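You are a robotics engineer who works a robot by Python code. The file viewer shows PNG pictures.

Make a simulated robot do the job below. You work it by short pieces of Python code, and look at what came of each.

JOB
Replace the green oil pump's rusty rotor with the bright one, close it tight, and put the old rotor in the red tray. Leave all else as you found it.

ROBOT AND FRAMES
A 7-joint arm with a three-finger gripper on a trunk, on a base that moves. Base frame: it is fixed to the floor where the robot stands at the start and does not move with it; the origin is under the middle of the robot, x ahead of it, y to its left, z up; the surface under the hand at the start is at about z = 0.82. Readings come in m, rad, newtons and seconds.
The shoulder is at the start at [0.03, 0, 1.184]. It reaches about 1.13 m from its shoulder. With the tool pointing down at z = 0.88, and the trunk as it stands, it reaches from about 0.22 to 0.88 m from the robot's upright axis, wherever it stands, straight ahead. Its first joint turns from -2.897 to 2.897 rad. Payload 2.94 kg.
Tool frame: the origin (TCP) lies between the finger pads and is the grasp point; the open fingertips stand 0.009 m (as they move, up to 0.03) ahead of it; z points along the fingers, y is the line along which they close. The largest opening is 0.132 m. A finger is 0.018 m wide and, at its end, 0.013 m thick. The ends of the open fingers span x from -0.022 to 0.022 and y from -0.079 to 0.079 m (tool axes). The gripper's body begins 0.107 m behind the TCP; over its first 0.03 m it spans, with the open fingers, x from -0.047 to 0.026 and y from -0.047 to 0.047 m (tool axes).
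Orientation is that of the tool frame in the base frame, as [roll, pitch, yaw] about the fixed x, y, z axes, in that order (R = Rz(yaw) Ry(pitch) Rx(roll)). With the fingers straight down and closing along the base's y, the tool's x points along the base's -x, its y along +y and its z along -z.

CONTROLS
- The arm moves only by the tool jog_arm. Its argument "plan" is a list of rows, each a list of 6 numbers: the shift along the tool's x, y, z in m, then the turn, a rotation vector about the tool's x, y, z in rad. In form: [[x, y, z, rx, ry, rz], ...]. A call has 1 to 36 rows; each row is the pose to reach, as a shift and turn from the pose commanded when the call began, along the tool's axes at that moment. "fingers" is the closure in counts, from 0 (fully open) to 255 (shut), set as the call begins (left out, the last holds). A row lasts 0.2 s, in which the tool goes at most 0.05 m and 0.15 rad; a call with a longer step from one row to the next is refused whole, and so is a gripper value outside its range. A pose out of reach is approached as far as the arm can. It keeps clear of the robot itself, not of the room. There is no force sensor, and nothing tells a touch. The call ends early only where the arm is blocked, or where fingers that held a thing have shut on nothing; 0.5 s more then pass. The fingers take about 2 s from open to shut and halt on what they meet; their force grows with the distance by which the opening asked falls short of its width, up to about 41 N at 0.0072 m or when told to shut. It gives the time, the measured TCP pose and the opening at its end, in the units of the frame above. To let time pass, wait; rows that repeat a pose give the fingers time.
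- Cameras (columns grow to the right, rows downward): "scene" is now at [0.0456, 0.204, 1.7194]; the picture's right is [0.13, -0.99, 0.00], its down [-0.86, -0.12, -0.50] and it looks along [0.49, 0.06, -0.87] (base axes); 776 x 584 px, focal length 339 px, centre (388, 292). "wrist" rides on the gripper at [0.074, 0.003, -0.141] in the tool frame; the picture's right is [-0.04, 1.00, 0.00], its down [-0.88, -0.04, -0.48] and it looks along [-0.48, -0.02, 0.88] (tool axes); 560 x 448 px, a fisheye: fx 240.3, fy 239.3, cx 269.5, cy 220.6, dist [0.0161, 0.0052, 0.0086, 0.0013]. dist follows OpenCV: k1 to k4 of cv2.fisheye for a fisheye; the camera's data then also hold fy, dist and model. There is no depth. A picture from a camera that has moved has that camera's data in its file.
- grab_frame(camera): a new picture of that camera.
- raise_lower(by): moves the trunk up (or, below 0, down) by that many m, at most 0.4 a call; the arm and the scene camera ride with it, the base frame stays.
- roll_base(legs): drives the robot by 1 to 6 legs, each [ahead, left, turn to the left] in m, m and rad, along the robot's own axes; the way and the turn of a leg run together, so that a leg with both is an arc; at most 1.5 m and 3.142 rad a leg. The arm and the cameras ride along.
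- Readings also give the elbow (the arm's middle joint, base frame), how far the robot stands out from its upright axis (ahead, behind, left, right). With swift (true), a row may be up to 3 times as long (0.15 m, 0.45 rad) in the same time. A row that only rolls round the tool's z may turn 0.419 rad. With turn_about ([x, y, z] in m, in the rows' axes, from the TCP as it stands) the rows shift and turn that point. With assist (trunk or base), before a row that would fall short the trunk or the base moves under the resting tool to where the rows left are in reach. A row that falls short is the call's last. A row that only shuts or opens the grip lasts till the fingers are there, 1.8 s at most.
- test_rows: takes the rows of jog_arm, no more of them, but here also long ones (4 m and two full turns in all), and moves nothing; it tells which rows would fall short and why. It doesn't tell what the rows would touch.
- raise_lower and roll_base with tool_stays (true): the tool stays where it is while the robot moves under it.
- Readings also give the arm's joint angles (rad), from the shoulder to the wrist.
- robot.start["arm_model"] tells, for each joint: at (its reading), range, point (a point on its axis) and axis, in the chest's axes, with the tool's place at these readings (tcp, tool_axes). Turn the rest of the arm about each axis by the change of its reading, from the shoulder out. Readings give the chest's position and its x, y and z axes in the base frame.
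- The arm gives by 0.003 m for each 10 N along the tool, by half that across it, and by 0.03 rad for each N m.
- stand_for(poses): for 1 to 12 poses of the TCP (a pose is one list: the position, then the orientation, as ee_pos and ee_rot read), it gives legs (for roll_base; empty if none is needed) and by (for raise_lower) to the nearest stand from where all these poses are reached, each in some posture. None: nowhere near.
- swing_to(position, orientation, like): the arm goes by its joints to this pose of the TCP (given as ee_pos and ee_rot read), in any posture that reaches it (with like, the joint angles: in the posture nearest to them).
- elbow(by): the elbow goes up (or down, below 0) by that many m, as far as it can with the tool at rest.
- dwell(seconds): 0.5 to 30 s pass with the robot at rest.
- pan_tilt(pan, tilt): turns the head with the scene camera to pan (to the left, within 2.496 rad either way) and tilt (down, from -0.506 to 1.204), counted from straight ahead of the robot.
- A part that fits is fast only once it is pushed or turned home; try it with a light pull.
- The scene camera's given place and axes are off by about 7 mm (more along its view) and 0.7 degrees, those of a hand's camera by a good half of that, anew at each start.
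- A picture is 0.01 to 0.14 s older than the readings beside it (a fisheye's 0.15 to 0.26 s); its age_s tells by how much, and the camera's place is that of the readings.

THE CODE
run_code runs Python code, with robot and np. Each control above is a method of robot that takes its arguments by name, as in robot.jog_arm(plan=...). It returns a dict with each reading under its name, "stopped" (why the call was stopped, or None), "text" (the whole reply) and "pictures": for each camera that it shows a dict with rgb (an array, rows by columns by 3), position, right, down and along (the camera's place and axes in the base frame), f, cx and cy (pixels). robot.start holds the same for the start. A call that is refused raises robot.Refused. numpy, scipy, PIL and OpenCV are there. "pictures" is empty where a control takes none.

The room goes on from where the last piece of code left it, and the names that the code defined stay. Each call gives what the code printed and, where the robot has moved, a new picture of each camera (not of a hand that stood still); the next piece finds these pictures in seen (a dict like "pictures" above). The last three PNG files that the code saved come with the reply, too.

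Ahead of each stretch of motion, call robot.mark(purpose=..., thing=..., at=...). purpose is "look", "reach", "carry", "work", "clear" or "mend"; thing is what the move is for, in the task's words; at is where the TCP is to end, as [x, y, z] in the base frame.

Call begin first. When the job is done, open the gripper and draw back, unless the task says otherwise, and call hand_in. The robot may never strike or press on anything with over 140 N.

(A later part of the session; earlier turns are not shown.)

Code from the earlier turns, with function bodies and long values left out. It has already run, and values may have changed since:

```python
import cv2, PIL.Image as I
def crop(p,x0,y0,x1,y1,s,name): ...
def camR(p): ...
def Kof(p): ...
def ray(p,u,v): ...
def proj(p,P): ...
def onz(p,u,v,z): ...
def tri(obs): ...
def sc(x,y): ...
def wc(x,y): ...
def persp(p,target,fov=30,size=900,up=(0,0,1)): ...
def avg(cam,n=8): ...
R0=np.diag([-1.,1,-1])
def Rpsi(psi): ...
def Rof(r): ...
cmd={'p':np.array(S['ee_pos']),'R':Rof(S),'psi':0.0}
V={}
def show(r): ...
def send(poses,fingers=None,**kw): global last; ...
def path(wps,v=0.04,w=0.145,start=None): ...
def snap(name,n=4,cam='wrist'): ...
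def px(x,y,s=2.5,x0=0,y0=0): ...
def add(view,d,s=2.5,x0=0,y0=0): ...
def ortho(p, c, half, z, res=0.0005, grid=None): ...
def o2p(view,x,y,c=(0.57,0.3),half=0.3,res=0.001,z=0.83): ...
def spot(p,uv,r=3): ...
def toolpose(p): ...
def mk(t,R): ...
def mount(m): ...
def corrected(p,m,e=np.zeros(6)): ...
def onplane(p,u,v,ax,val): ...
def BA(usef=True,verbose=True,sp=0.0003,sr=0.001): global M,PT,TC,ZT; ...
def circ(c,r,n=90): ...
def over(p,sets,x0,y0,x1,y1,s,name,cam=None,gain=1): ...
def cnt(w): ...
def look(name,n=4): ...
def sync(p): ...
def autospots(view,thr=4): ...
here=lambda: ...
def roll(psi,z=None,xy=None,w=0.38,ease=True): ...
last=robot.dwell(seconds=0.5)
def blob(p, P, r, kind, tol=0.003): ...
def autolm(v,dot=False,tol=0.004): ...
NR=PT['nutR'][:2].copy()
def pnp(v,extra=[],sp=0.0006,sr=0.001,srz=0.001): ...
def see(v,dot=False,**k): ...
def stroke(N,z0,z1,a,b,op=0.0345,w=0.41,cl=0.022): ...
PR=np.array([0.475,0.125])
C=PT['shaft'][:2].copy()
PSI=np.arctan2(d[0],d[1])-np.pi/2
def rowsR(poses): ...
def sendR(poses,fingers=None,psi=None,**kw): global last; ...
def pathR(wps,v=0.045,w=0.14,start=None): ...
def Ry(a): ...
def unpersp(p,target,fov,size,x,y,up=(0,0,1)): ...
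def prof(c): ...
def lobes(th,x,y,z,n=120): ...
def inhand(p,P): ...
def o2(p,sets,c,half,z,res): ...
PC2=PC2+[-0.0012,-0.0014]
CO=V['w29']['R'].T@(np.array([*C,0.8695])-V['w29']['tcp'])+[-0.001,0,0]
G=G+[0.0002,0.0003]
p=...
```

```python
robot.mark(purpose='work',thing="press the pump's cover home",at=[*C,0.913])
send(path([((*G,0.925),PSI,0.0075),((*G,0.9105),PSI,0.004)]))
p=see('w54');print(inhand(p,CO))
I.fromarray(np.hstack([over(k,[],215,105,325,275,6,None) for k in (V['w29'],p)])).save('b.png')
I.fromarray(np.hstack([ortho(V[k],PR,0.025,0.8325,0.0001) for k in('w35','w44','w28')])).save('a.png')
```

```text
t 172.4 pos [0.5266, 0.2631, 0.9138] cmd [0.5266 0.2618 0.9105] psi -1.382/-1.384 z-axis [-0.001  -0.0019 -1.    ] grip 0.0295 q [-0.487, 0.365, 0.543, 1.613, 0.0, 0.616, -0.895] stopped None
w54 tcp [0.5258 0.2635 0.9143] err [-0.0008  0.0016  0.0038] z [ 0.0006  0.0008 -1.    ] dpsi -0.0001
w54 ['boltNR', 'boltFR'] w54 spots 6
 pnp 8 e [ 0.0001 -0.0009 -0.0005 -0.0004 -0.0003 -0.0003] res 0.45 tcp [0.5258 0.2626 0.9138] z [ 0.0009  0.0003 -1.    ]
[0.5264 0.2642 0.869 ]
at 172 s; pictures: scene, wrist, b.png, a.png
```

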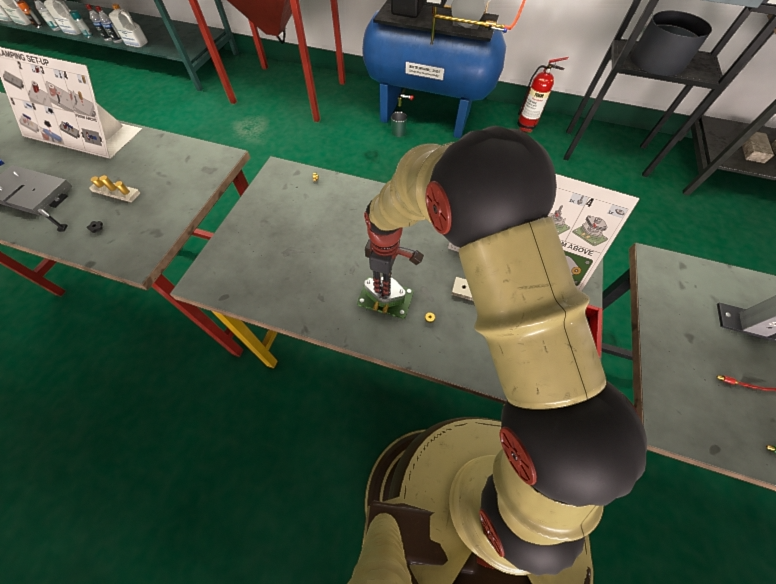

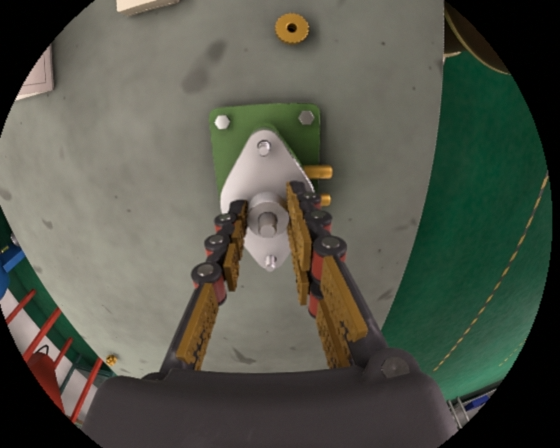

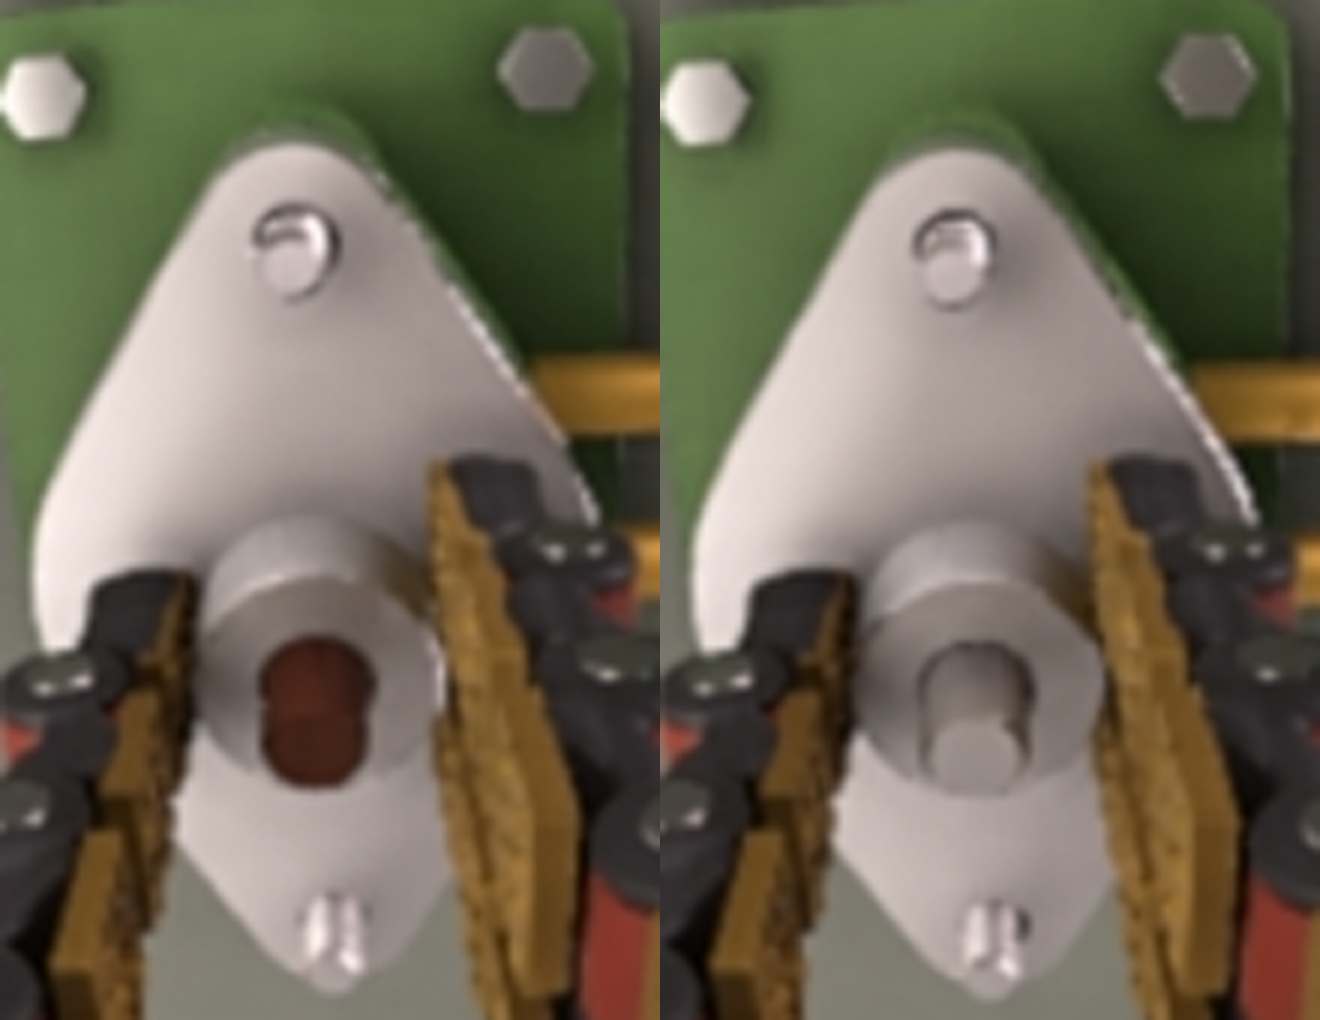

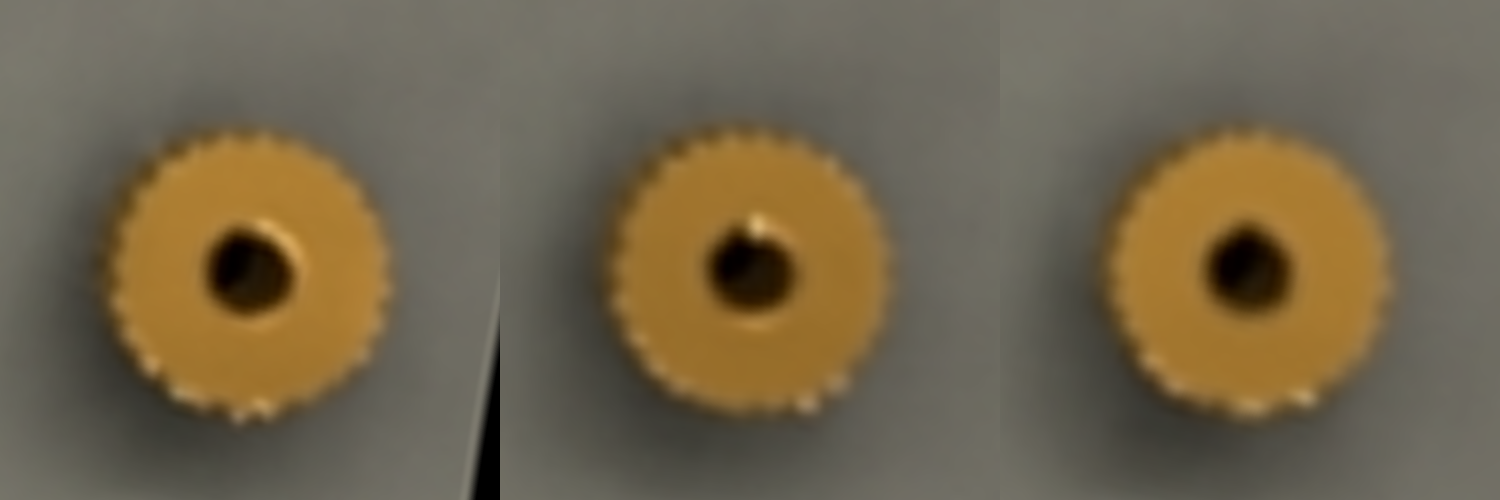

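```python
robot.mark(purpose='clear',thing="the pump's cover",at=[*C,0.955])
send([(np.array([*G,0.9135]),PSI)],fingers=cnt(0.041))
PR2=np.array([0.4736,0.1245])
robot.mark(purpose='reach',thing="the right thumb nut",at=[*PR2,0.8495])
send(path([((*G,0.95),PSI),((0.521,0.247,0.96),-1.52),((0.492,0.17,0.955),-1.95),((0.477,0.134,0.915),-2.24),((*PR2,0.875),-2.5),((*PR2,0.851),-2.5),((*PR2,0.8495),-2.5)],v=0.045))
p=see('w55',True)
over(p,[circ([0,0,0.017],0.0137),[0,0,0.017]],215,165,325,265,8,'b.png',cam=TC)
```

```text
t 173.2 pos [0.5247, 0.263, 0.914] cmd [0.5266 0.2618 0.9135] psi -1.382/-1.384 z-axis [-0.0029 -0.0015 -1.    ] grip 0.0408 q [-0.487, 0.363, 0.543, 1.614, 0.0, 0.618, -0.895] stopped None
t 176.0 pos [0.4738, 0.125, 0.8501] cmd [0.4736 0.1245 0.8495] psi -2.499/-2.500 z-axis [-0.0054 -0.0005 -1.    ] grip 0.0408 q [-0.276, 0.29, 0.686, 1.806, -0.003, 0.361, -2.218] stopped None
w55 tcp [0.475  0.1262 0.8499] err [0.0014 0.0017 0.0004] z [-0.0047 -0.0033 -1.    ] dpsi 0.0009
w55 ['dot'] w55 spots 1
 pnp 2 e [-0.0021 -0.0007 -0.0011 -0.0004  0.0001  0.0004] res 0.27 tcp [0.4729 0.1255 0.8489] z [-0.0048 -0.0037 -1.    ]
at 176 s; pictures: scene, wrist, b.png
```

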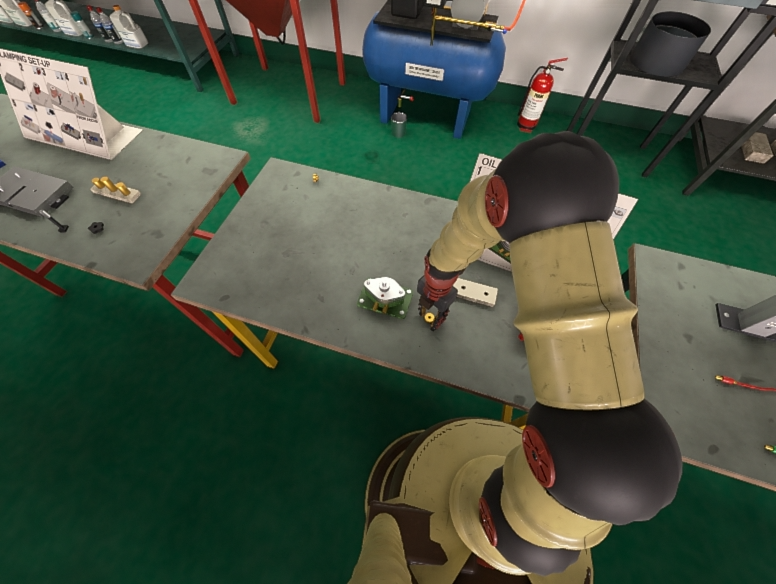

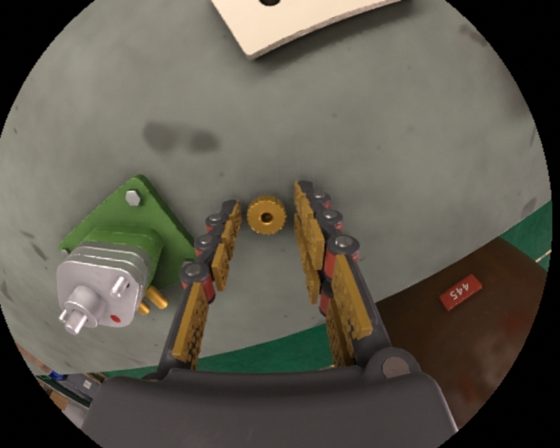

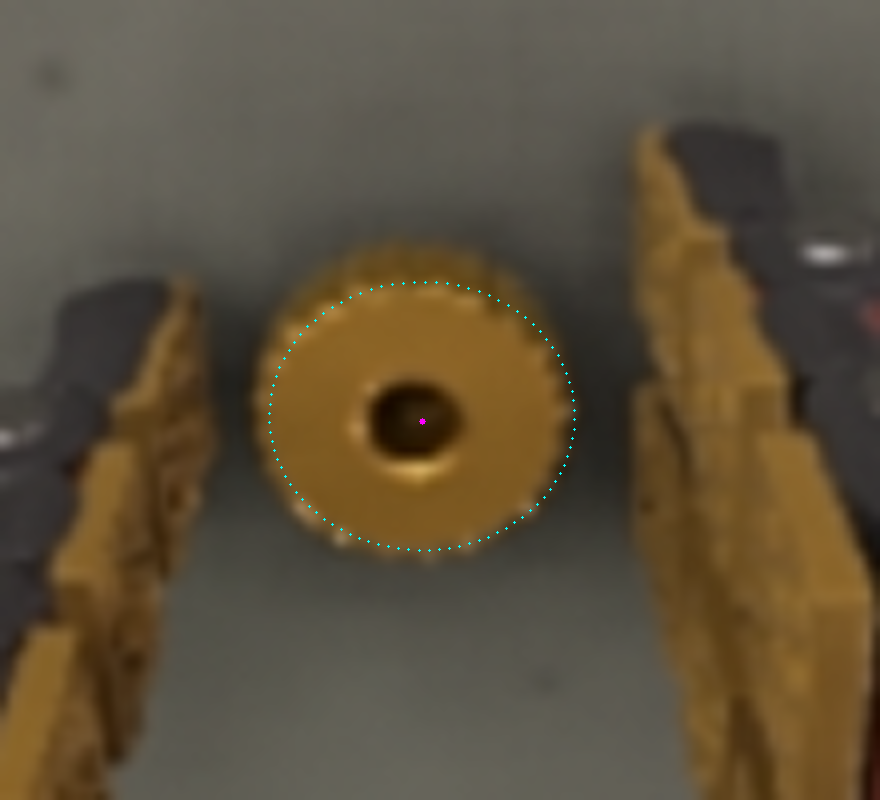

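```python
send(here(),fingers=cnt(0.0235))
assert 0.025<last['grip_width']<0.028
robot.mark(purpose='carry',thing="the right thumb nut, onto its stud",at=[*NR,0.917])
send(path([((*PR2,0.856),-2.5),((*PR2,0.885),-2.63),((0.486,0.147,0.925),-2.9),((0.506,0.188,0.942),-3.15),((*NR,0.94),-3.3),((*NR,0.9335),-3.32),((*NR,0.933),-3.32)]))
p=see('w56',True);NO=[0,0.0002,0.032];print(inhand(p,NO),NR)
I.fromarray(np.hstack([over(V[k],[circ([0,0,0.017],0.0137),[0,0,0.017]],230,175,305,250,8,None,cam=TC,gain=1.2) for k in('w25','w56')])).save('b.png')
```

```text
t 177.6 pos [0.4727, 0.1268, 0.8508] cmd [0.4736 0.1245 0.8495] psi -2.498/-2.500 z-axis [ 0.002  -0.0023 -1.    ] grip 0.0265 q [-0.278, 0.286, 0.688, 1.81, -0.01, 0.354, -2.21] stopped None
t 179.9 pos [0.518, 0.217, 0.9342] cmd [0.5175 0.2155 0.933 ] psi 2.967/-3.320 z-axis [-0.0009 -0.0008 -1.    ] grip 0.0265 q [-0.415, 0.284, 0.557, 1.691, 0.003, 0.604, -2.901] stopped None
w56 tcp [0.5171 0.2159 0.933 ] err [-0.0004  0.0004  0.    ] z [-0.0044  0.0005 -1.    ] dpsi 0.0027
w56 ['boltFL', 'boltFR'] w56 spots 4
 pnp 6 e [-0.0003 -0.0005 -0.0003 -0.0009  0.     -0.0008] res 0.49 tcp [0.5168 0.2154 0.9327] z [-0.0045 -0.0004 -1.    ]
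[0.5167 0.2152 0.9007] [0.5175 0.2155]
at 180 s; pictures: scene, wrist, b.png
```

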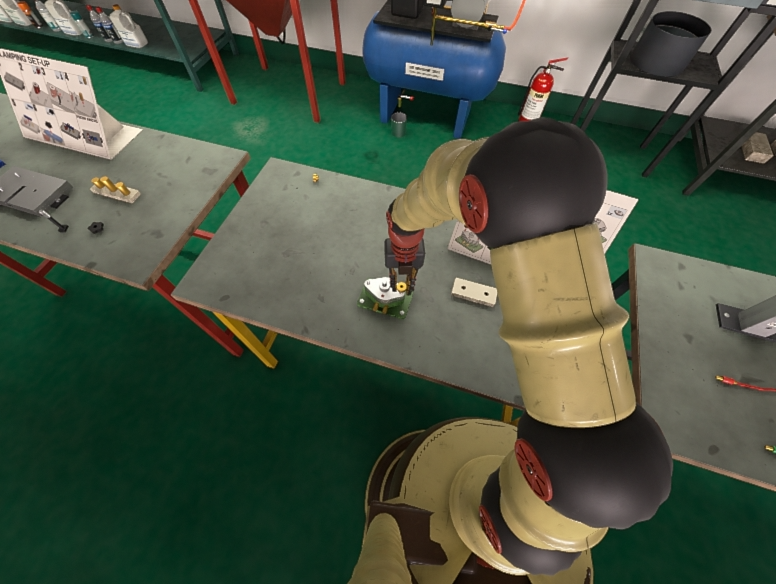

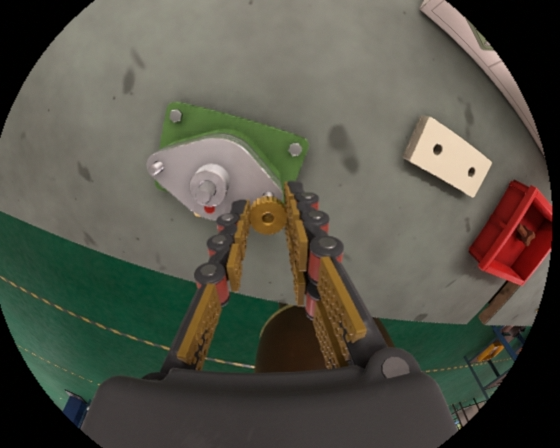

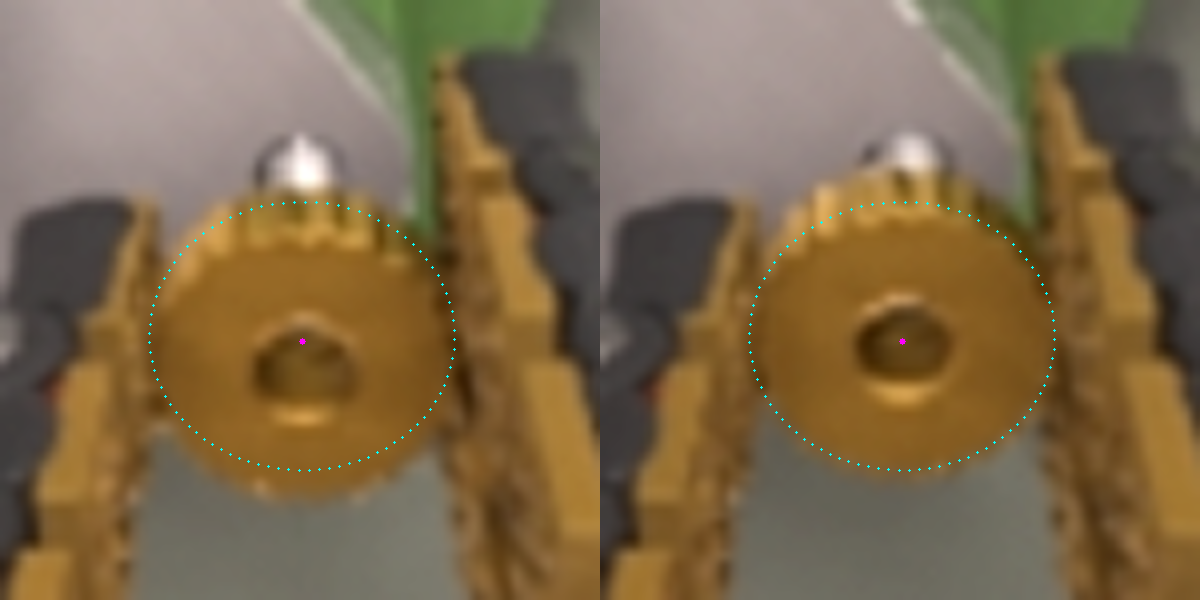

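```python
G=NR+[0.0008,0.0002]
send(path([((*G,0.930),-3.32),((*G,0.9225),-3.32,0.0026)]))
p=see('w57',True)
zz=(last['ee_pos'][2]+toolpose(p)[0][2])/2;print(zz)
I.fromarray(np.hstack([over(V[k],[circ([0,0,0.017],0.0137),[0,0,0.017]],230,175,305,250,8,None,cam=TC,gain=1.2) for k in('w56','w57')])).save('b.png')
```

```text
t 181.1 pos [0.5171, 0.216, 0.9219] cmd [0.5183 0.2157 0.9225] psi 2.967/-3.320 z-axis [-0.0009 -0.0008 -1.    ] grip 0.0265 q [-0.417, 0.3, 0.565, 1.686, 0.003, 0.586, -2.901] stopped None
w57 tcp [0.5168 0.2157 0.9217] err [-0.0015  0.0001 -0.0008] z [-0.0038  0.0018 -1.    ] dpsi 0.0038
w57 ['boltFL', 'boltFR'] w57 spots 3
 pnp 5 e [ 0.0012  0.0004  0.0023  0.0005 -0.0003 -0.0003] res 0.32 tcp [0.518  0.2162 0.924 ] z [-0.0035  0.0023 -1.    ]
0.9217826609639272
at 181 s; pictures: scene, wrist, b.png
```

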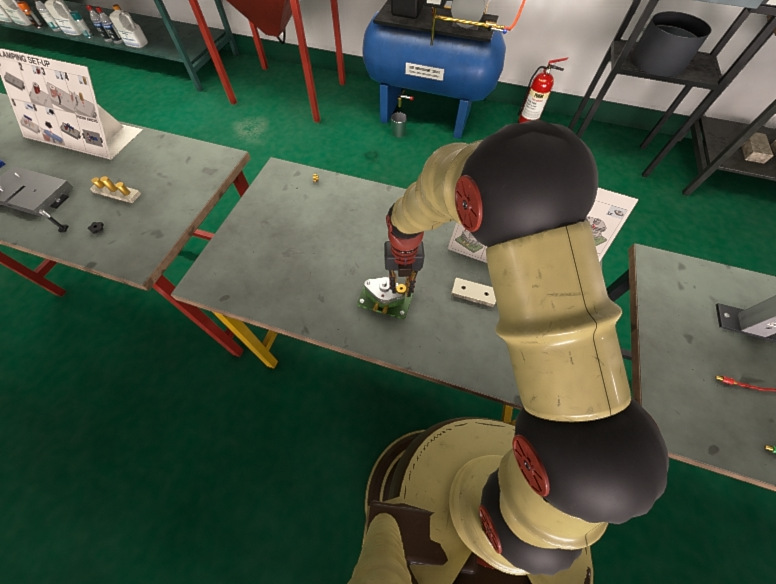

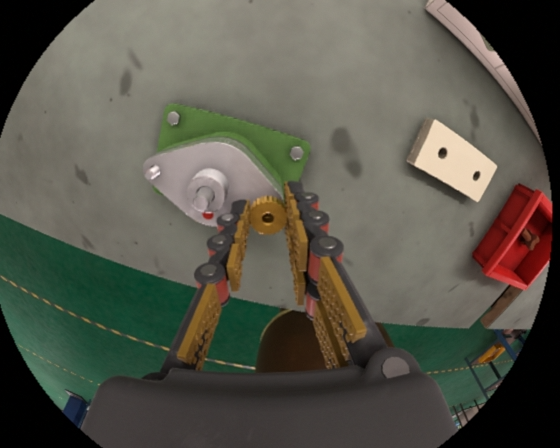

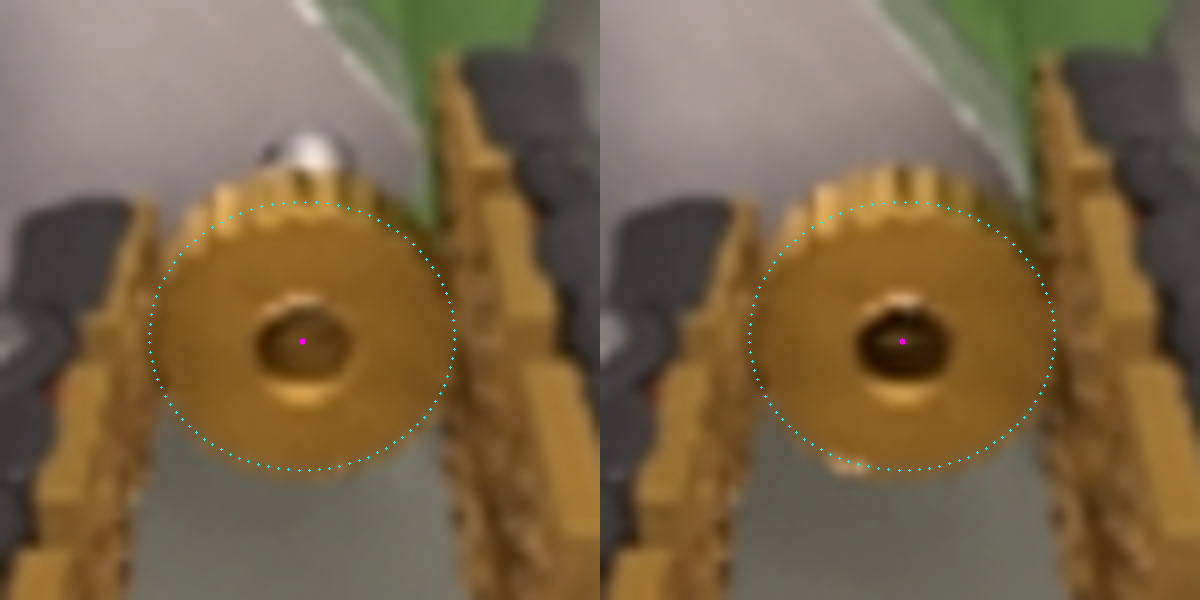

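```python
robot.mark(purpose='work',thing="screw on the pump's right thumb nut",at=[*NR,0.915])
G=NR+[0.0002,-0.0003]
send(path([((*G,0.9155),-3.32,0.0035)])+path([((*G,0.915),-0.73)],w=0.38,start=(np.array([*G,0.9155]),-3.32)))
stroke(G,0.917,0.9148,-3.34,-0.73)
stroke(G,0.9165,0.9148,-3.34,-0.73)
send(path([((*G,0.9205),-0.73,0.003)]))
p=see('w58')
I.fromarray(np.hstack([over(V[k],[[0,0,0.017]],230,175,305,250,6,None,cam=TC,gain=1.) for k in('w21','w23','w58')])).save('b.png')
```

```text
t 183.6 pos [0.5173, 0.2153, 0.9178] cmd [0.5177 0.2152 0.915 ] psi -0.728/-0.730 z-axis [ 0.0016 -0.0048 -1.    ] grip 0.0265 q [-0.419, 0.304, 0.579, 1.676, -0.009, 0.579, -0.3] stopped None
t 184.5 pos [0.5169, 0.2147, 0.9162] cmd [0.5177 0.2152 0.917 ] psi -0.727/-0.730 z-axis [-0.0011 -0.0002 -1.    ] grip 0.035 q [-0.415, 0.3, 0.581, 1.679, 0.0, 0.574, -0.311] stopped None
t 186.4 pos [0.5171, 0.2149, 0.9162] cmd [0.5177 0.2152 0.917 ] psi 2.940/-3.340 z-axis [ 0.0015 -0.0023 -1.    ] grip 0.035 q [-0.417, 0.297, 0.588, 1.674, -0.003, 0.578, -2.92] stopped None
t 187.9 pos [0.5166, 0.2163, 0.9172] cmd [0.5177 0.2152 0.917 ] psi 2.942/-3.340 z-axis [ 0.0005 -0.0025 -1.    ] grip 0.0267 q [-0.417, 0.298, 0.586, 1.672, -0.003, 0.581, -2.916] stopped None
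t 189.7 pos [0.5181, 0.2158, 0.9167] cmd [0.5177 0.2152 0.9148] psi -0.724/-0.730 z-axis [ 0.0019  0.0038 -1.    ] grip 0.0267 q [-0.415, 0.295, 0.595, 1.667, 0.005, 0.578, -0.316] stopped None
t 190.7 pos [0.5165, 0.2156, 0.9165] cmd [0.5177 0.2152 0.9165] psi -0.724/-0.730 z-axis [ 0.0004  0.0025 -1.    ] grip 0.0343 q [-0.415, 0.293, 0.595, 1.67, 0.005, 0.578, -0.312] stopped None
t 192.5 pos [0.5169, 0.216, 0.9166] cmd [0.5177 0.2152 0.9165] psi 2.947/-3.340 z-axis [-0.0015 -0.0029 -1.    ] grip 0.0343 q [-0.417, 0.291, 0.6, 1.665, -0.002, 0.581, -2.92] stopped None
t 193.5 pos [0.5169, 0.2165, 0.9167] cmd [0.5177 0.2152 0.9165] psi 2.948/-3.340 z-axis [-0.0034 -0.0033 -1.    ] grip 0.0269 q [-0.417, 0.293, 0.6, 1.663, -0.002, 0.585, -2.916] stopped None
t 195.4 pos [0.5187, 0.2173, 0.9168] cmd [0.5177 0.2152 0.9148] psi -0.727/-0.730 z-axis [-0.0024  0.0027 -1.    ] grip 0.0269 q [-0.415, 0.291, 0.607, 1.656, 0.003, 0.583, -0.314] stopped None
t 196.1 pos [0.5186, 0.2173, 0.9169] cmd [0.5177 0.2152 0.9205] psi -0.724/-0.730 z-axis [ 0.0019  0.0009 -1.    ] grip 0.0269 q [-0.415, 0.283, 0.609, 1.665, 0.002, 0.578, -0.311] stopped None
w58 tcp [0.519  0.2161 0.9159] err [ 0.0013  0.0009 -0.0046] z [-0.0002  0.0018 -1.    ] dpsi 0.0062
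w58 ['boltNL', 'boltNR', 'boltFR'] w58 spots 3
 pnp 6 e [-0.0009 -0.0001 -0.0001  0.0002  0.0002  0.0007] res 0.63 tcp [0.5181 0.216  0.9158] z [-0.0004  0.0019 -1.    ]
at 196 s; pictures: scene, wrist, b.png
```

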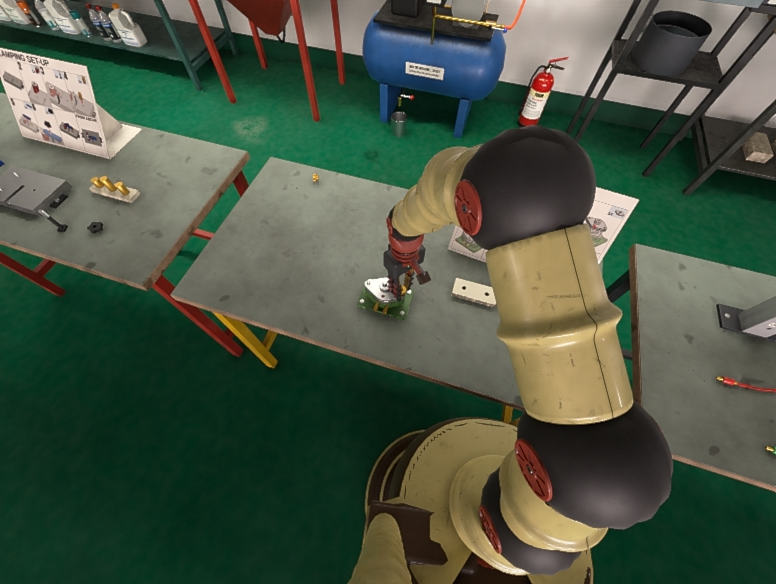

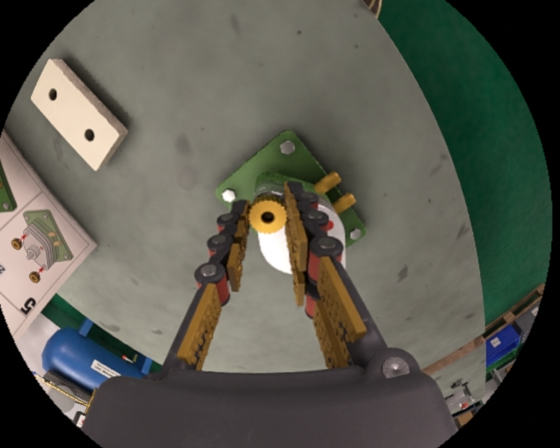

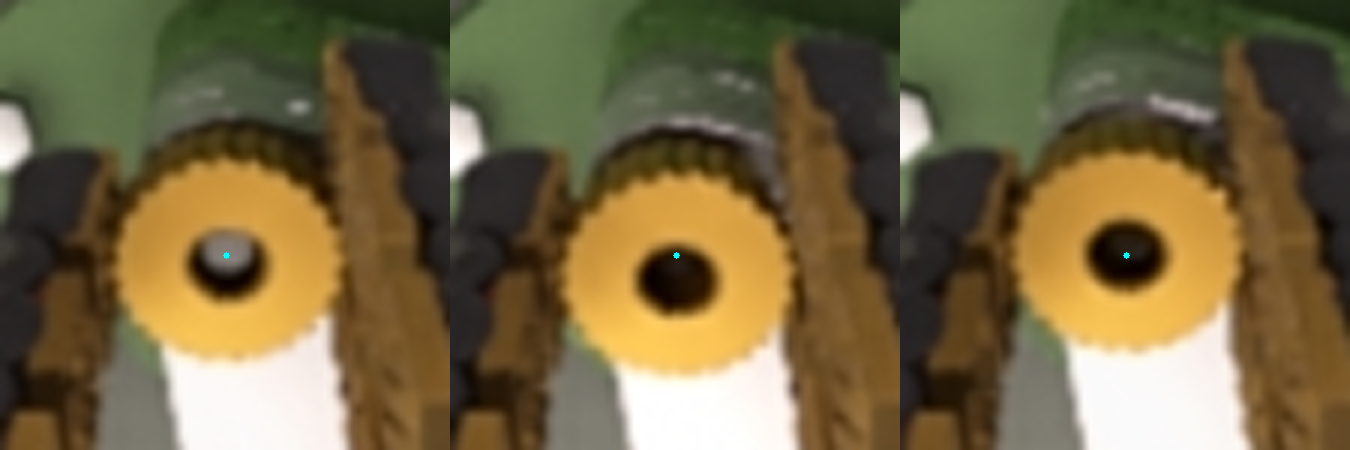

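```python
def lagpsi(r=None):
    r=r or last;Q=R0.T@Rof(r);return (np.arctan2(Q[1,0],Q[0,0])-cmd['psi']+np.pi)%(2*np.pi)-np.pi
_show=show
def show(r):
    if r['stopped'] or not QUIET: _show(r)
QUIET=True
for i in range(3,10):
    z=0.9162-0.0003*(i-3)
    stroke(G,z,z-0.001,-3.34,-0.73,cl=0.022 if i<8 else 0.019,w=0.41 if i<8 else 0.3)
    p=look('w59_%d'%i,2);print(i+1,'lag %.4f'%lagpsi(),last['ee_pos'],last['grip_width'])
    if lagpsi()<-0.009 or last['stopped']: break
QUIET=False
I.fromarray(np.hstack([over(V[k],[],245,185,291,240,5,None) for k in ['w18']+[k for k in V if k.startswith('w59')]])).save('b.png')
```

```text
w59_3 tcp [0.5188 0.2162 0.9146] err [ 0.0011  0.001  -0.0006] z [-0.0008  0.0042 -1.    ] dpsi 0.0020
4 lag 0.0034 [0.5179, 0.2146, 0.9153] 0.0263
w59_4 tcp [0.5183 0.2165 0.9161] err [0.0006 0.0013 0.0012] z [ 0.0028  0.0015 -1.    ] dpsi 0.0039
5 lag 0.0064 [0.518, 0.2156, 0.9161] 0.0264
w59_5 tcp [0.5172 0.2158 0.9153] err [-0.0004  0.0006  0.0007] z [ 0.0007 -0.0006 -1.    ] dpsi 0.0069
6 lag 0.0054 [0.5189, 0.217, 0.915] 0.0264
w59_6 tcp [0.5177 0.215  0.9139] err [ 0.     -0.0002 -0.0004] z [ 0.0022 -0.0023 -1.    ] dpsi 0.0011
7 lag 0.0014 [0.5173, 0.2158, 0.9146] 0.0265
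w59_7 tcp [0.5188 0.2164 0.9146] err [0.0011 0.0012 0.0006] z [ 0.0025 -0.0019 -1.    ] dpsi 0.0024
8 lag 0.0054 [0.519, 0.2175, 0.9155] 0.0269
w59_8 tcp [0.5184 0.2168 0.913 ] err [ 0.0007  0.0016 -0.0007] z [ 0.0008  0.003  -1.    ] dpsi 0.0049
9 lag 0.0094 [0.5188, 0.2167, 0.9132] 0.0267
w59_9 tcp [0.5182 0.2172 0.9134] err [ 0.0005  0.002  -0.    ] z [ 0.005  -0.0025 -1.    ] dpsi -0.0087
10 lag -0.0046 [0.5167, 0.2158, 0.9144] 0.0261
at 239 s; pictures: scene, wrist, b.png
```

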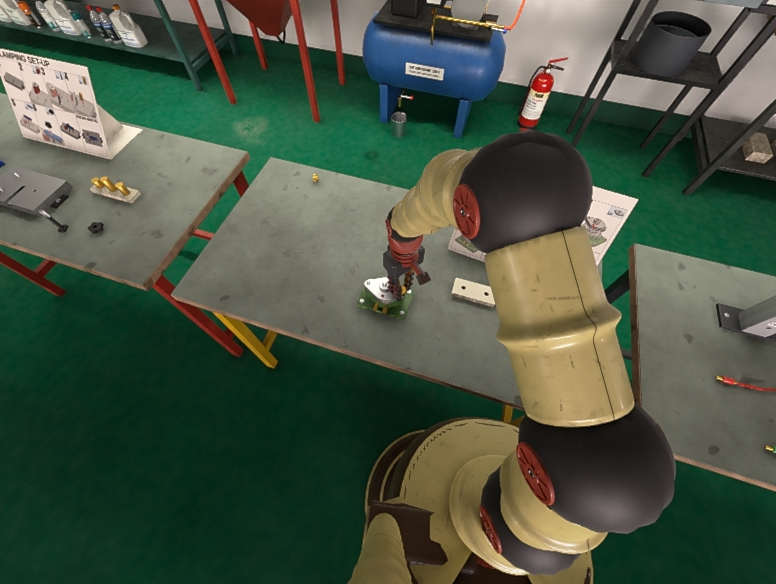

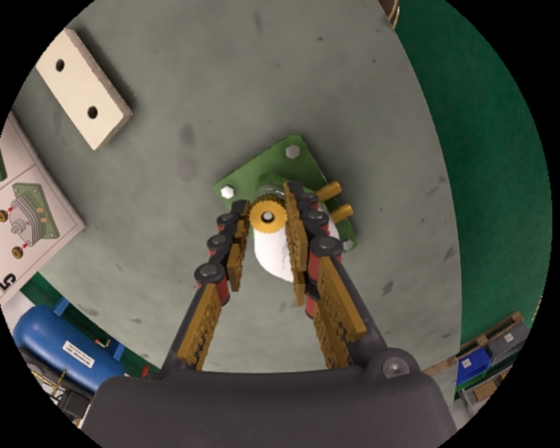

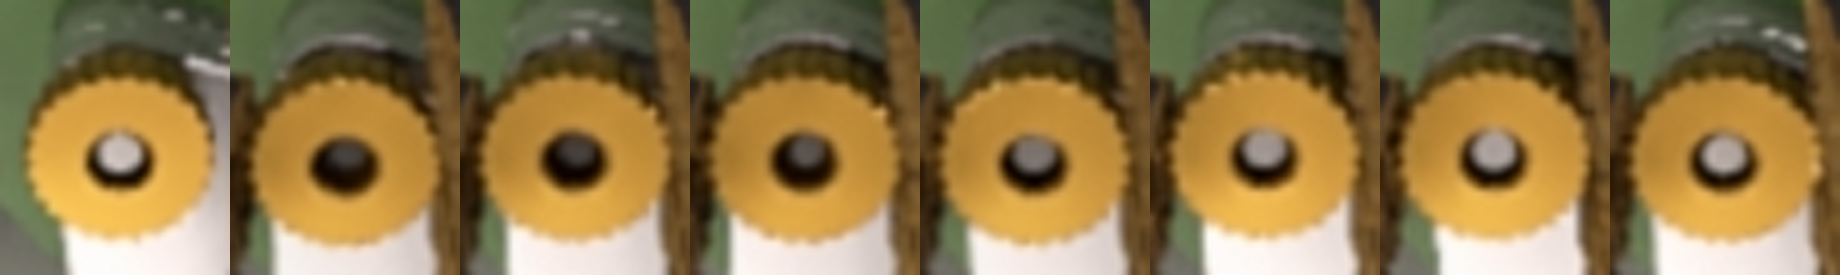

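```python
robot.mark(purpose='work',thing="tighten the pump's right thumb nut",at=[*NR,0.914])
QUIET=True
send([(np.array([*G,0.9142]),cmd['psi'])],fingers=cnt(0.0345))
send(roll(-1.75,0.9142,G,w=0.41,ease=False))
send(here(),fingers=cnt(0.018));look('w60_0');print(lagpsi(),last['grip_width'])
for i,a in enumerate((-1.45,-1.15,-0.85)):
    send(path([((*G,0.9138),a)],w=0.151));look('w60_%d'%(i+1));print(a,'lag %.4f'%lagpsi(),last['ee_pos'],last['grip_width'])
    if lagpsi()<-0.02 or last['stopped']: break
QUIET=False
I.fromarray(np.hstack([over(V[k],[],245,190,291,240,9,None) for k in [k for k in V if k.startswith('w60')]])).save('b.png')
```

```text
w60_0 tcp [0.5184 0.217  0.9144] err [0.0007 0.0018 0.0002] z [ 0.0022 -0.0032 -1.    ] dpsi 0.0017
0.002407346410207012 0.0263
w60_1 tcp [0.5176 0.2157 0.9143] err [-0.      0.0005  0.0005] z [ 0.0017 -0.001  -1.    ] dpsi -0.0164
-1.45 lag -0.0116 [0.5187, 0.2157, 0.9146] 0.0263
w60_2 tcp [0.5177 0.2158 0.9143] err [0.0001 0.0006 0.0005] z [-0.0001 -0.0066 -1.    ] dpsi -0.0072
-1.15 lag -0.0056 [0.5187, 0.2157, 0.9145] 0.0263
w60_3 tcp [0.5173 0.2165 0.9145] err [-0.0004  0.0013  0.0007] z [ 0.0011  0.0003 -1.    ] dpsi -0.0063
-0.85 lag -0.0046 [0.5187, 0.2159, 0.9146] 0.0263
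at 245 s; pictures: scene, wrist, b.png
```

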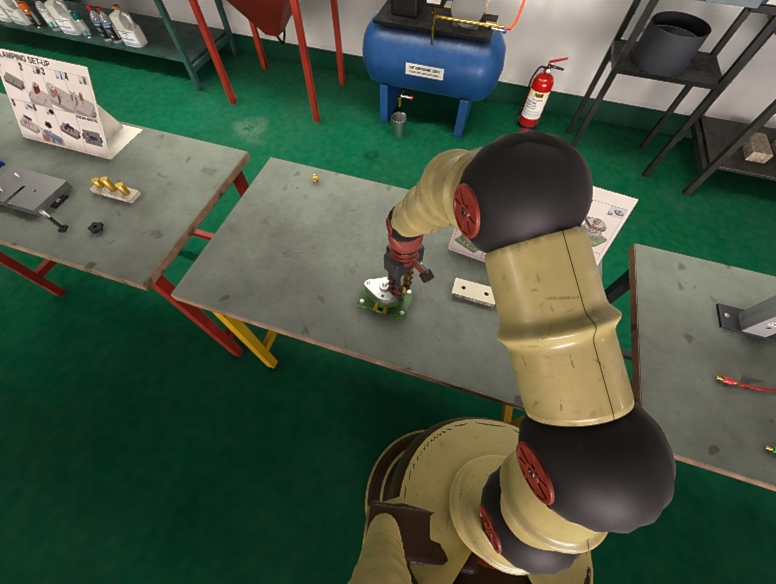

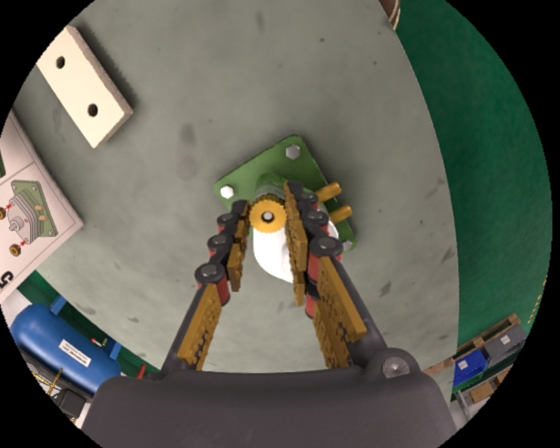

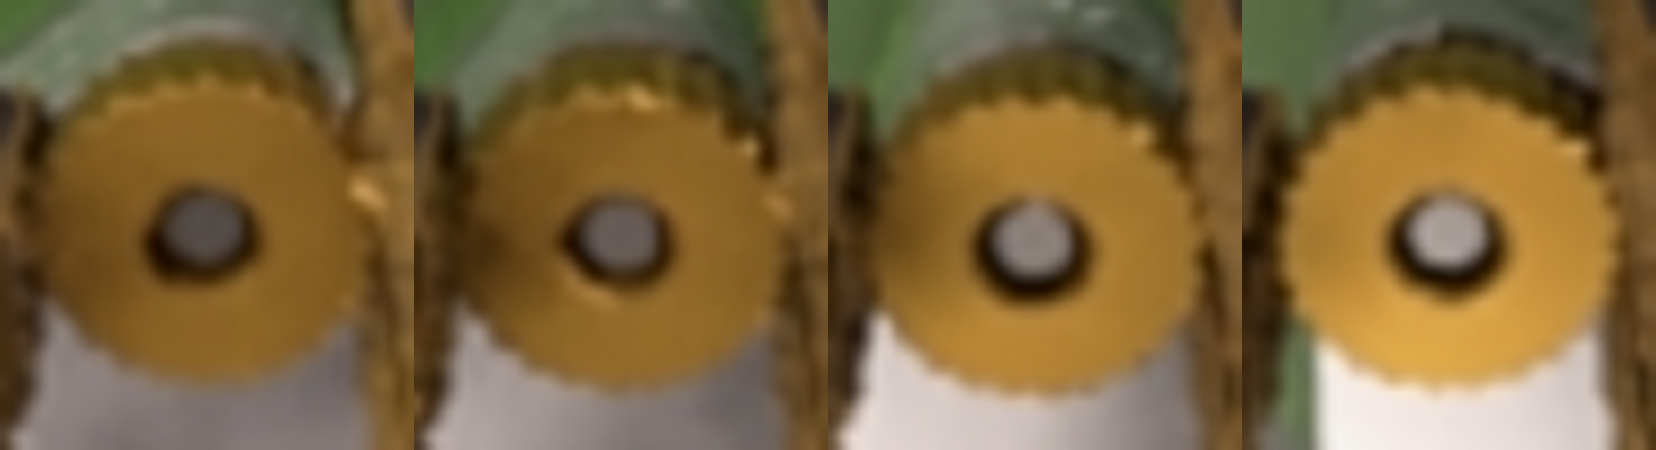

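```python
def fixstale(v,N):
    # the picture lags the reading in roll: search the roll that fits the bolts
    p=V[v];best=None
    for dz in np.arange(-0.2,0.21,0.02):
        q=dict(p);q.update(corrected(p,M,np.array([0,0,0,0,0,dz])));n=0;er=0
        for k in ['boltNL','boltFL','boltNR','boltFR']:
            b=blob(q,PT[k],0.0063,'bolt',0.003)
            if b: n+=1;er+=np.hypot(*(proj(q,PT[k])-b))
        if n and (best is None or n-er/20>best[0]): best=(n-er/20,dz)
    if best is None: return None
    p.update(corrected(p,M,np.array([0,0,0,0,0,best[1]])));autolm(v);return pnp(v,srz=0.3)
def knurl(v,N,z=0.8955):
    p=V[v];a=p['rgb'].astype(np.float32);g=a[...,0]
    ang=np.linspace(0,2*np.pi,720,endpoint=False);s=0
    for r in (0.0126,0.013,0.0134,0.0138):
        uv=proj(p,np.stack([N[0]+r*np.cos(ang),N[1]+r*np.sin(ang),z+0*ang],1)).astype(np.float32);s=s+cv2.remap(g,uv[None,:,0],uv[None,:,1],cv2.INTER_CUBIC)[0]
    F=np.fft.fft(np.log(s));k=20+np.abs(F[20:40]).argmax();return k,np.round(np.abs(F[[k,30]]),1),round(float(np.degrees(np.angle(F[k])))),round(float(np.degrees(np.angle(F[30]))))
R_={}
for v in ['w18','w59_7','w59_8','w59_9','w60_0','w60_1','w60_2','w60_3']:
    if fixstale(v,NR) is not None: R_[v]=knurl(v,NR)
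print(R_)
```

```text
w18 ['boltNR'] w18 spots 1
 pnp 4 e [0.0003 0.0002 0.002  0.0002 0.0002 0.0021] res 0.34 tcp [0.5174 0.2142 0.9157] z [-0.0031  0.0036 -1.    ]
w59_7 ['boltNL', 'boltNR', 'boltFR'] w59_7 spots 4
 pnp 7 e [-0.001  -0.0005  0.0006  0.0001  0.0001  0.0784] res 0.84 tcp [0.5178 0.216  0.9152] z [ 0.0025 -0.0016 -1.    ]
w59_8 ['boltNL', 'boltNR', 'boltFR'] w59_8 spots 3
 pnp 6 e [-0.0006 -0.0004  0.0004  0.0002  0.0001  0.0485] res 0.77 tcp [0.5178 0.2163 0.9134] z [ 0.0006  0.0032 -1.    ]
w59_9 ['boltNR', 'boltFR'] w59_9 spots 1
 pnp 3 e [-0.0008 -0.0011  0.0001 -0.0001 -0.0001  0.1149] res 0.73 tcp [0.5174 0.216  0.9134] z [ 0.0053 -0.002  -1.    ]
w60_0 ['boltNR', 'boltFR'] w60_0 spots 0
 pnp 2 e [-0.0009 -0.0009 -0.0003 -0.0002  0.0002 -0.0137] res 0.15 tcp [0.5175 0.2161 0.9142] z [ 0.002  -0.0034 -1.    ]
w60_1 ['boltNR', 'boltFR'] w60_1 spots 3
 pnp 5 e [-0.0002  0.     -0.0002  0.0001 -0.0003  0.0505] res 0.55 tcp [0.5175 0.2157 0.9141] z [ 0.0021 -0.0007 -1.    ]
w60_2 ['boltNR', 'boltFR'] w60_2 spots 0
 pnp 2 e [-0.0005 -0.0005 -0.0005 -0.0001  0.0001  0.0238] res 0.22 tcp [0.5173 0.2152 0.9138] z [-0.0001 -0.0067 -1.    ]
w60_3 ['boltNR', 'boltFR'] w60_3 spots 5
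 pnp 7 e [ 0.0001 -0.0008 -0.0004 -0.0001  0.      0.0141] res 0.99 tcp [0.5174 0.2157 0.9141] z [ 0.0011  0.0002 -1.    ]
{'w18': (np.int64(23), array([21.5,  0.9], dtype=float32), 129, -115), 'w59_7': (np.int64(22), array([23.6,  2.2], dtype=float32), -4, -154), 'w59_8': (np.int64(23), array([20.5,  3.7], dtype=float32), 143, -4), 'w59_9': (np.int64(23), array([17.9,  0.4], dtype=float32), 70, 124), 'w60_0': (np.int64(23), array([8.1, 2. ], dtype=float32), 141, -1), 'w60_1': (np.int64(22), array([13.6,  3.7], dtype=float32), 29, 124), 'w60_2': (np.int64(23), array([17.2,  2.5], dtype=float32), -35, -17), 'w60_3': (np.int64(23), array([23.1,  2.5], dtype=float32), -38, 94)}
at 245 s; pictures: none, as the robot has not moved
```

```python
def knurl2(v,N,n,z=0.8955):
    p=V[v];g=np.log(p['rgb'].astype(np.float32)[...,0]+5);ang=np.linspace(0,2*np.pi,480,endpoint=False);best=None
    for dx in np.arange(-0.001,0.0011,0.0002):
      for dy in np.arange(-0.001,0.0011,0.0002):
        r=np.array([0.0127,0.0131,0.0135])[:,None]
        uv=proj(p,np.stack([N[0]+dx+r*np.cos(ang),N[1]+dy+r*np.sin(ang),z+0*r*ang],-1)).astype(np.float32);s=cv2.remap(g,uv[...,0],uv[...,1],cv2.INTER_CUBIC).mean(0)
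        F=(s*np.exp(-1j*n*ang)).sum()
        if best is None or abs(F)>best[0]: best=(round(float(abs(F)),1),round(float(np.degrees(np.angle(F)))),round(dx*1e3,1),round(dy*1e3,1))
    return tuple(float(b) for b in best)
for v in R_: print(v,[knurl2(v,NR,n) for n in(22,23,24)])
I.fromarray(np.hstack([ortho(V[k],NR,0.017,0.8955,0.0001) for k in('w59_9','w60_0','w60_1','w60_2','w60_3')])).save('a.png')
```

```text
w18 [(12.9, -17.0, -0.6, -0.6), (15.2, 135.0, 0.0, -0.2), (11.0, -103.0, 0.2, 0.2)]
w59_7 [(16.5, -16.0, -0.2, 0.0), (16.4, 117.0, 0.0, 0.4), (10.5, -119.0, 0.2, 1.0)]
w59_8 [(14.7, 15.0, -0.4, -0.4), (15.0, 122.0, -0.4, 0.2), (10.7, -117.0, -0.2, 0.8)]
w59_9 [(13.5, -9.0, 0.2, -0.4), (12.7, 42.0, -0.4, 0.2), (9.9, 163.0, -0.2, 0.8)]
w60_0 [(6.7, 40.0, 0.0, -1.0), (7.2, 125.0, 0.0, -0.6), (5.4, -151.0, -0.2, 0.0)]
w60_1 [(10.8, 20.0, -0.2, -0.4), (10.7, 88.0, -0.6, 0.2), (8.7, -176.0, -0.8, 0.8)]
w60_2 [(9.5, -106.0, 0.2, -0.6), (12.0, -49.0, -0.2, 0.2), (8.8, 74.0, 0.0, 0.6)]
w60_3 [(15.0, 158.0, -0.8, -0.2), (16.0, -52.0, -0.2, 0.2), (11.6, 59.0, -0.2, 0.8)]
at 245 s; pictures: a.png
```

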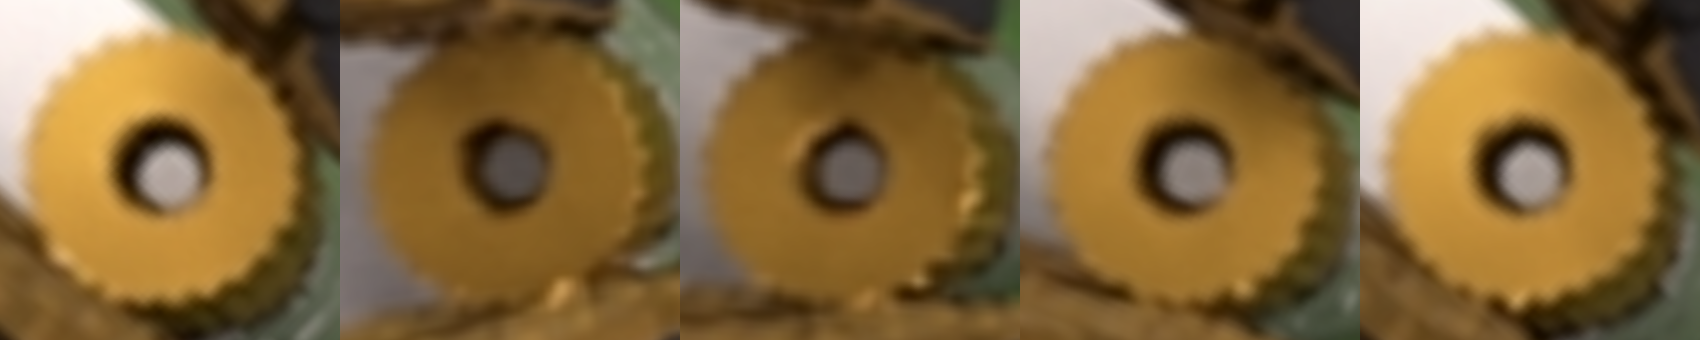

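```python
X=np.array([0.987,0.585,0.831])
I.fromarray(np.hstack([persp(V[k],X,6,400) for k in('w17','w33','w48','w35')])).save('a.png')
s=snap('s61',4,'scene')
for k,uv in {'yellow foot':(273,365),'red foot':(240,355),'red foot2':(60,295)}.items(): print(k,onz(s,*uv,0))
for k,uv in {'t2 corner':(147,283),'t2 edge':(0,238),'corner':(171,293),'edge':(400,365),'edge2':(540,406)}.items(): print(k,onz(s,*uv,0.817))
crop(s,0,130,560,584,2.2,'b.png')
ob=[]
for k in('w17','w33','w48','w35','w34','w42','w41','w29'):
    p=V[k];u,v=np.round(proj(p,X)).astype(int);a=p['rgb'][v-12:v+13,u-12:u+13].astype(float);m=((a[...,0]-a[...,2])/(a[...,0]+10)>0.4)&(a[...,1]>0.45*a[...,0])
    jj,ii=np.nonzero(m);ob.append((p,u-12+ii.mean(),v-12+jj.mean()));print(k,onz(*ob[-1],0.831))
print(tri(ob))
```

```text
yellow foot [0.5066 0.8649 0.    ]
red foot [0.536  1.0536 0.    ]
red foot2 [0.7467 2.2127 0.    ]
t2 corner [0.4913 1.018  0.817 ]
t2 edge [0.5929 1.5929 0.817 ]
corner [0.4673 0.9282 0.817 ]
edge [0.3355 0.207  0.817 ]
edge2 [ 0.2755 -0.1638  0.817 ]
w17 [0.9888 0.5847 0.831 ]
w33 [0.9983 0.5894 0.831 ]
w48 [1.0001 0.5897 0.831 ]
w35 [0.9994 0.5898 0.831 ]
w34 [0.9862 0.5823 0.831 ]
w42 [0.9894 0.5861 0.831 ]
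w41 [0.9892 0.5858 0.831 ]
w29 [1.0009 0.5904 0.831 ]
(array([0.9878, 0.5827, 0.8337]), [array([-0.9,  0.1]), array([-0.1, -1. ]), array([ 0.2, -1.1]), array([ 1. , -0.3]), array([-0.8,  1. ]), array([-0.4,  0.4]), array([-0.4,  0.4]), array([ 1.2, -0.4])])
at 245 s; pictures: a.png, b.png
```

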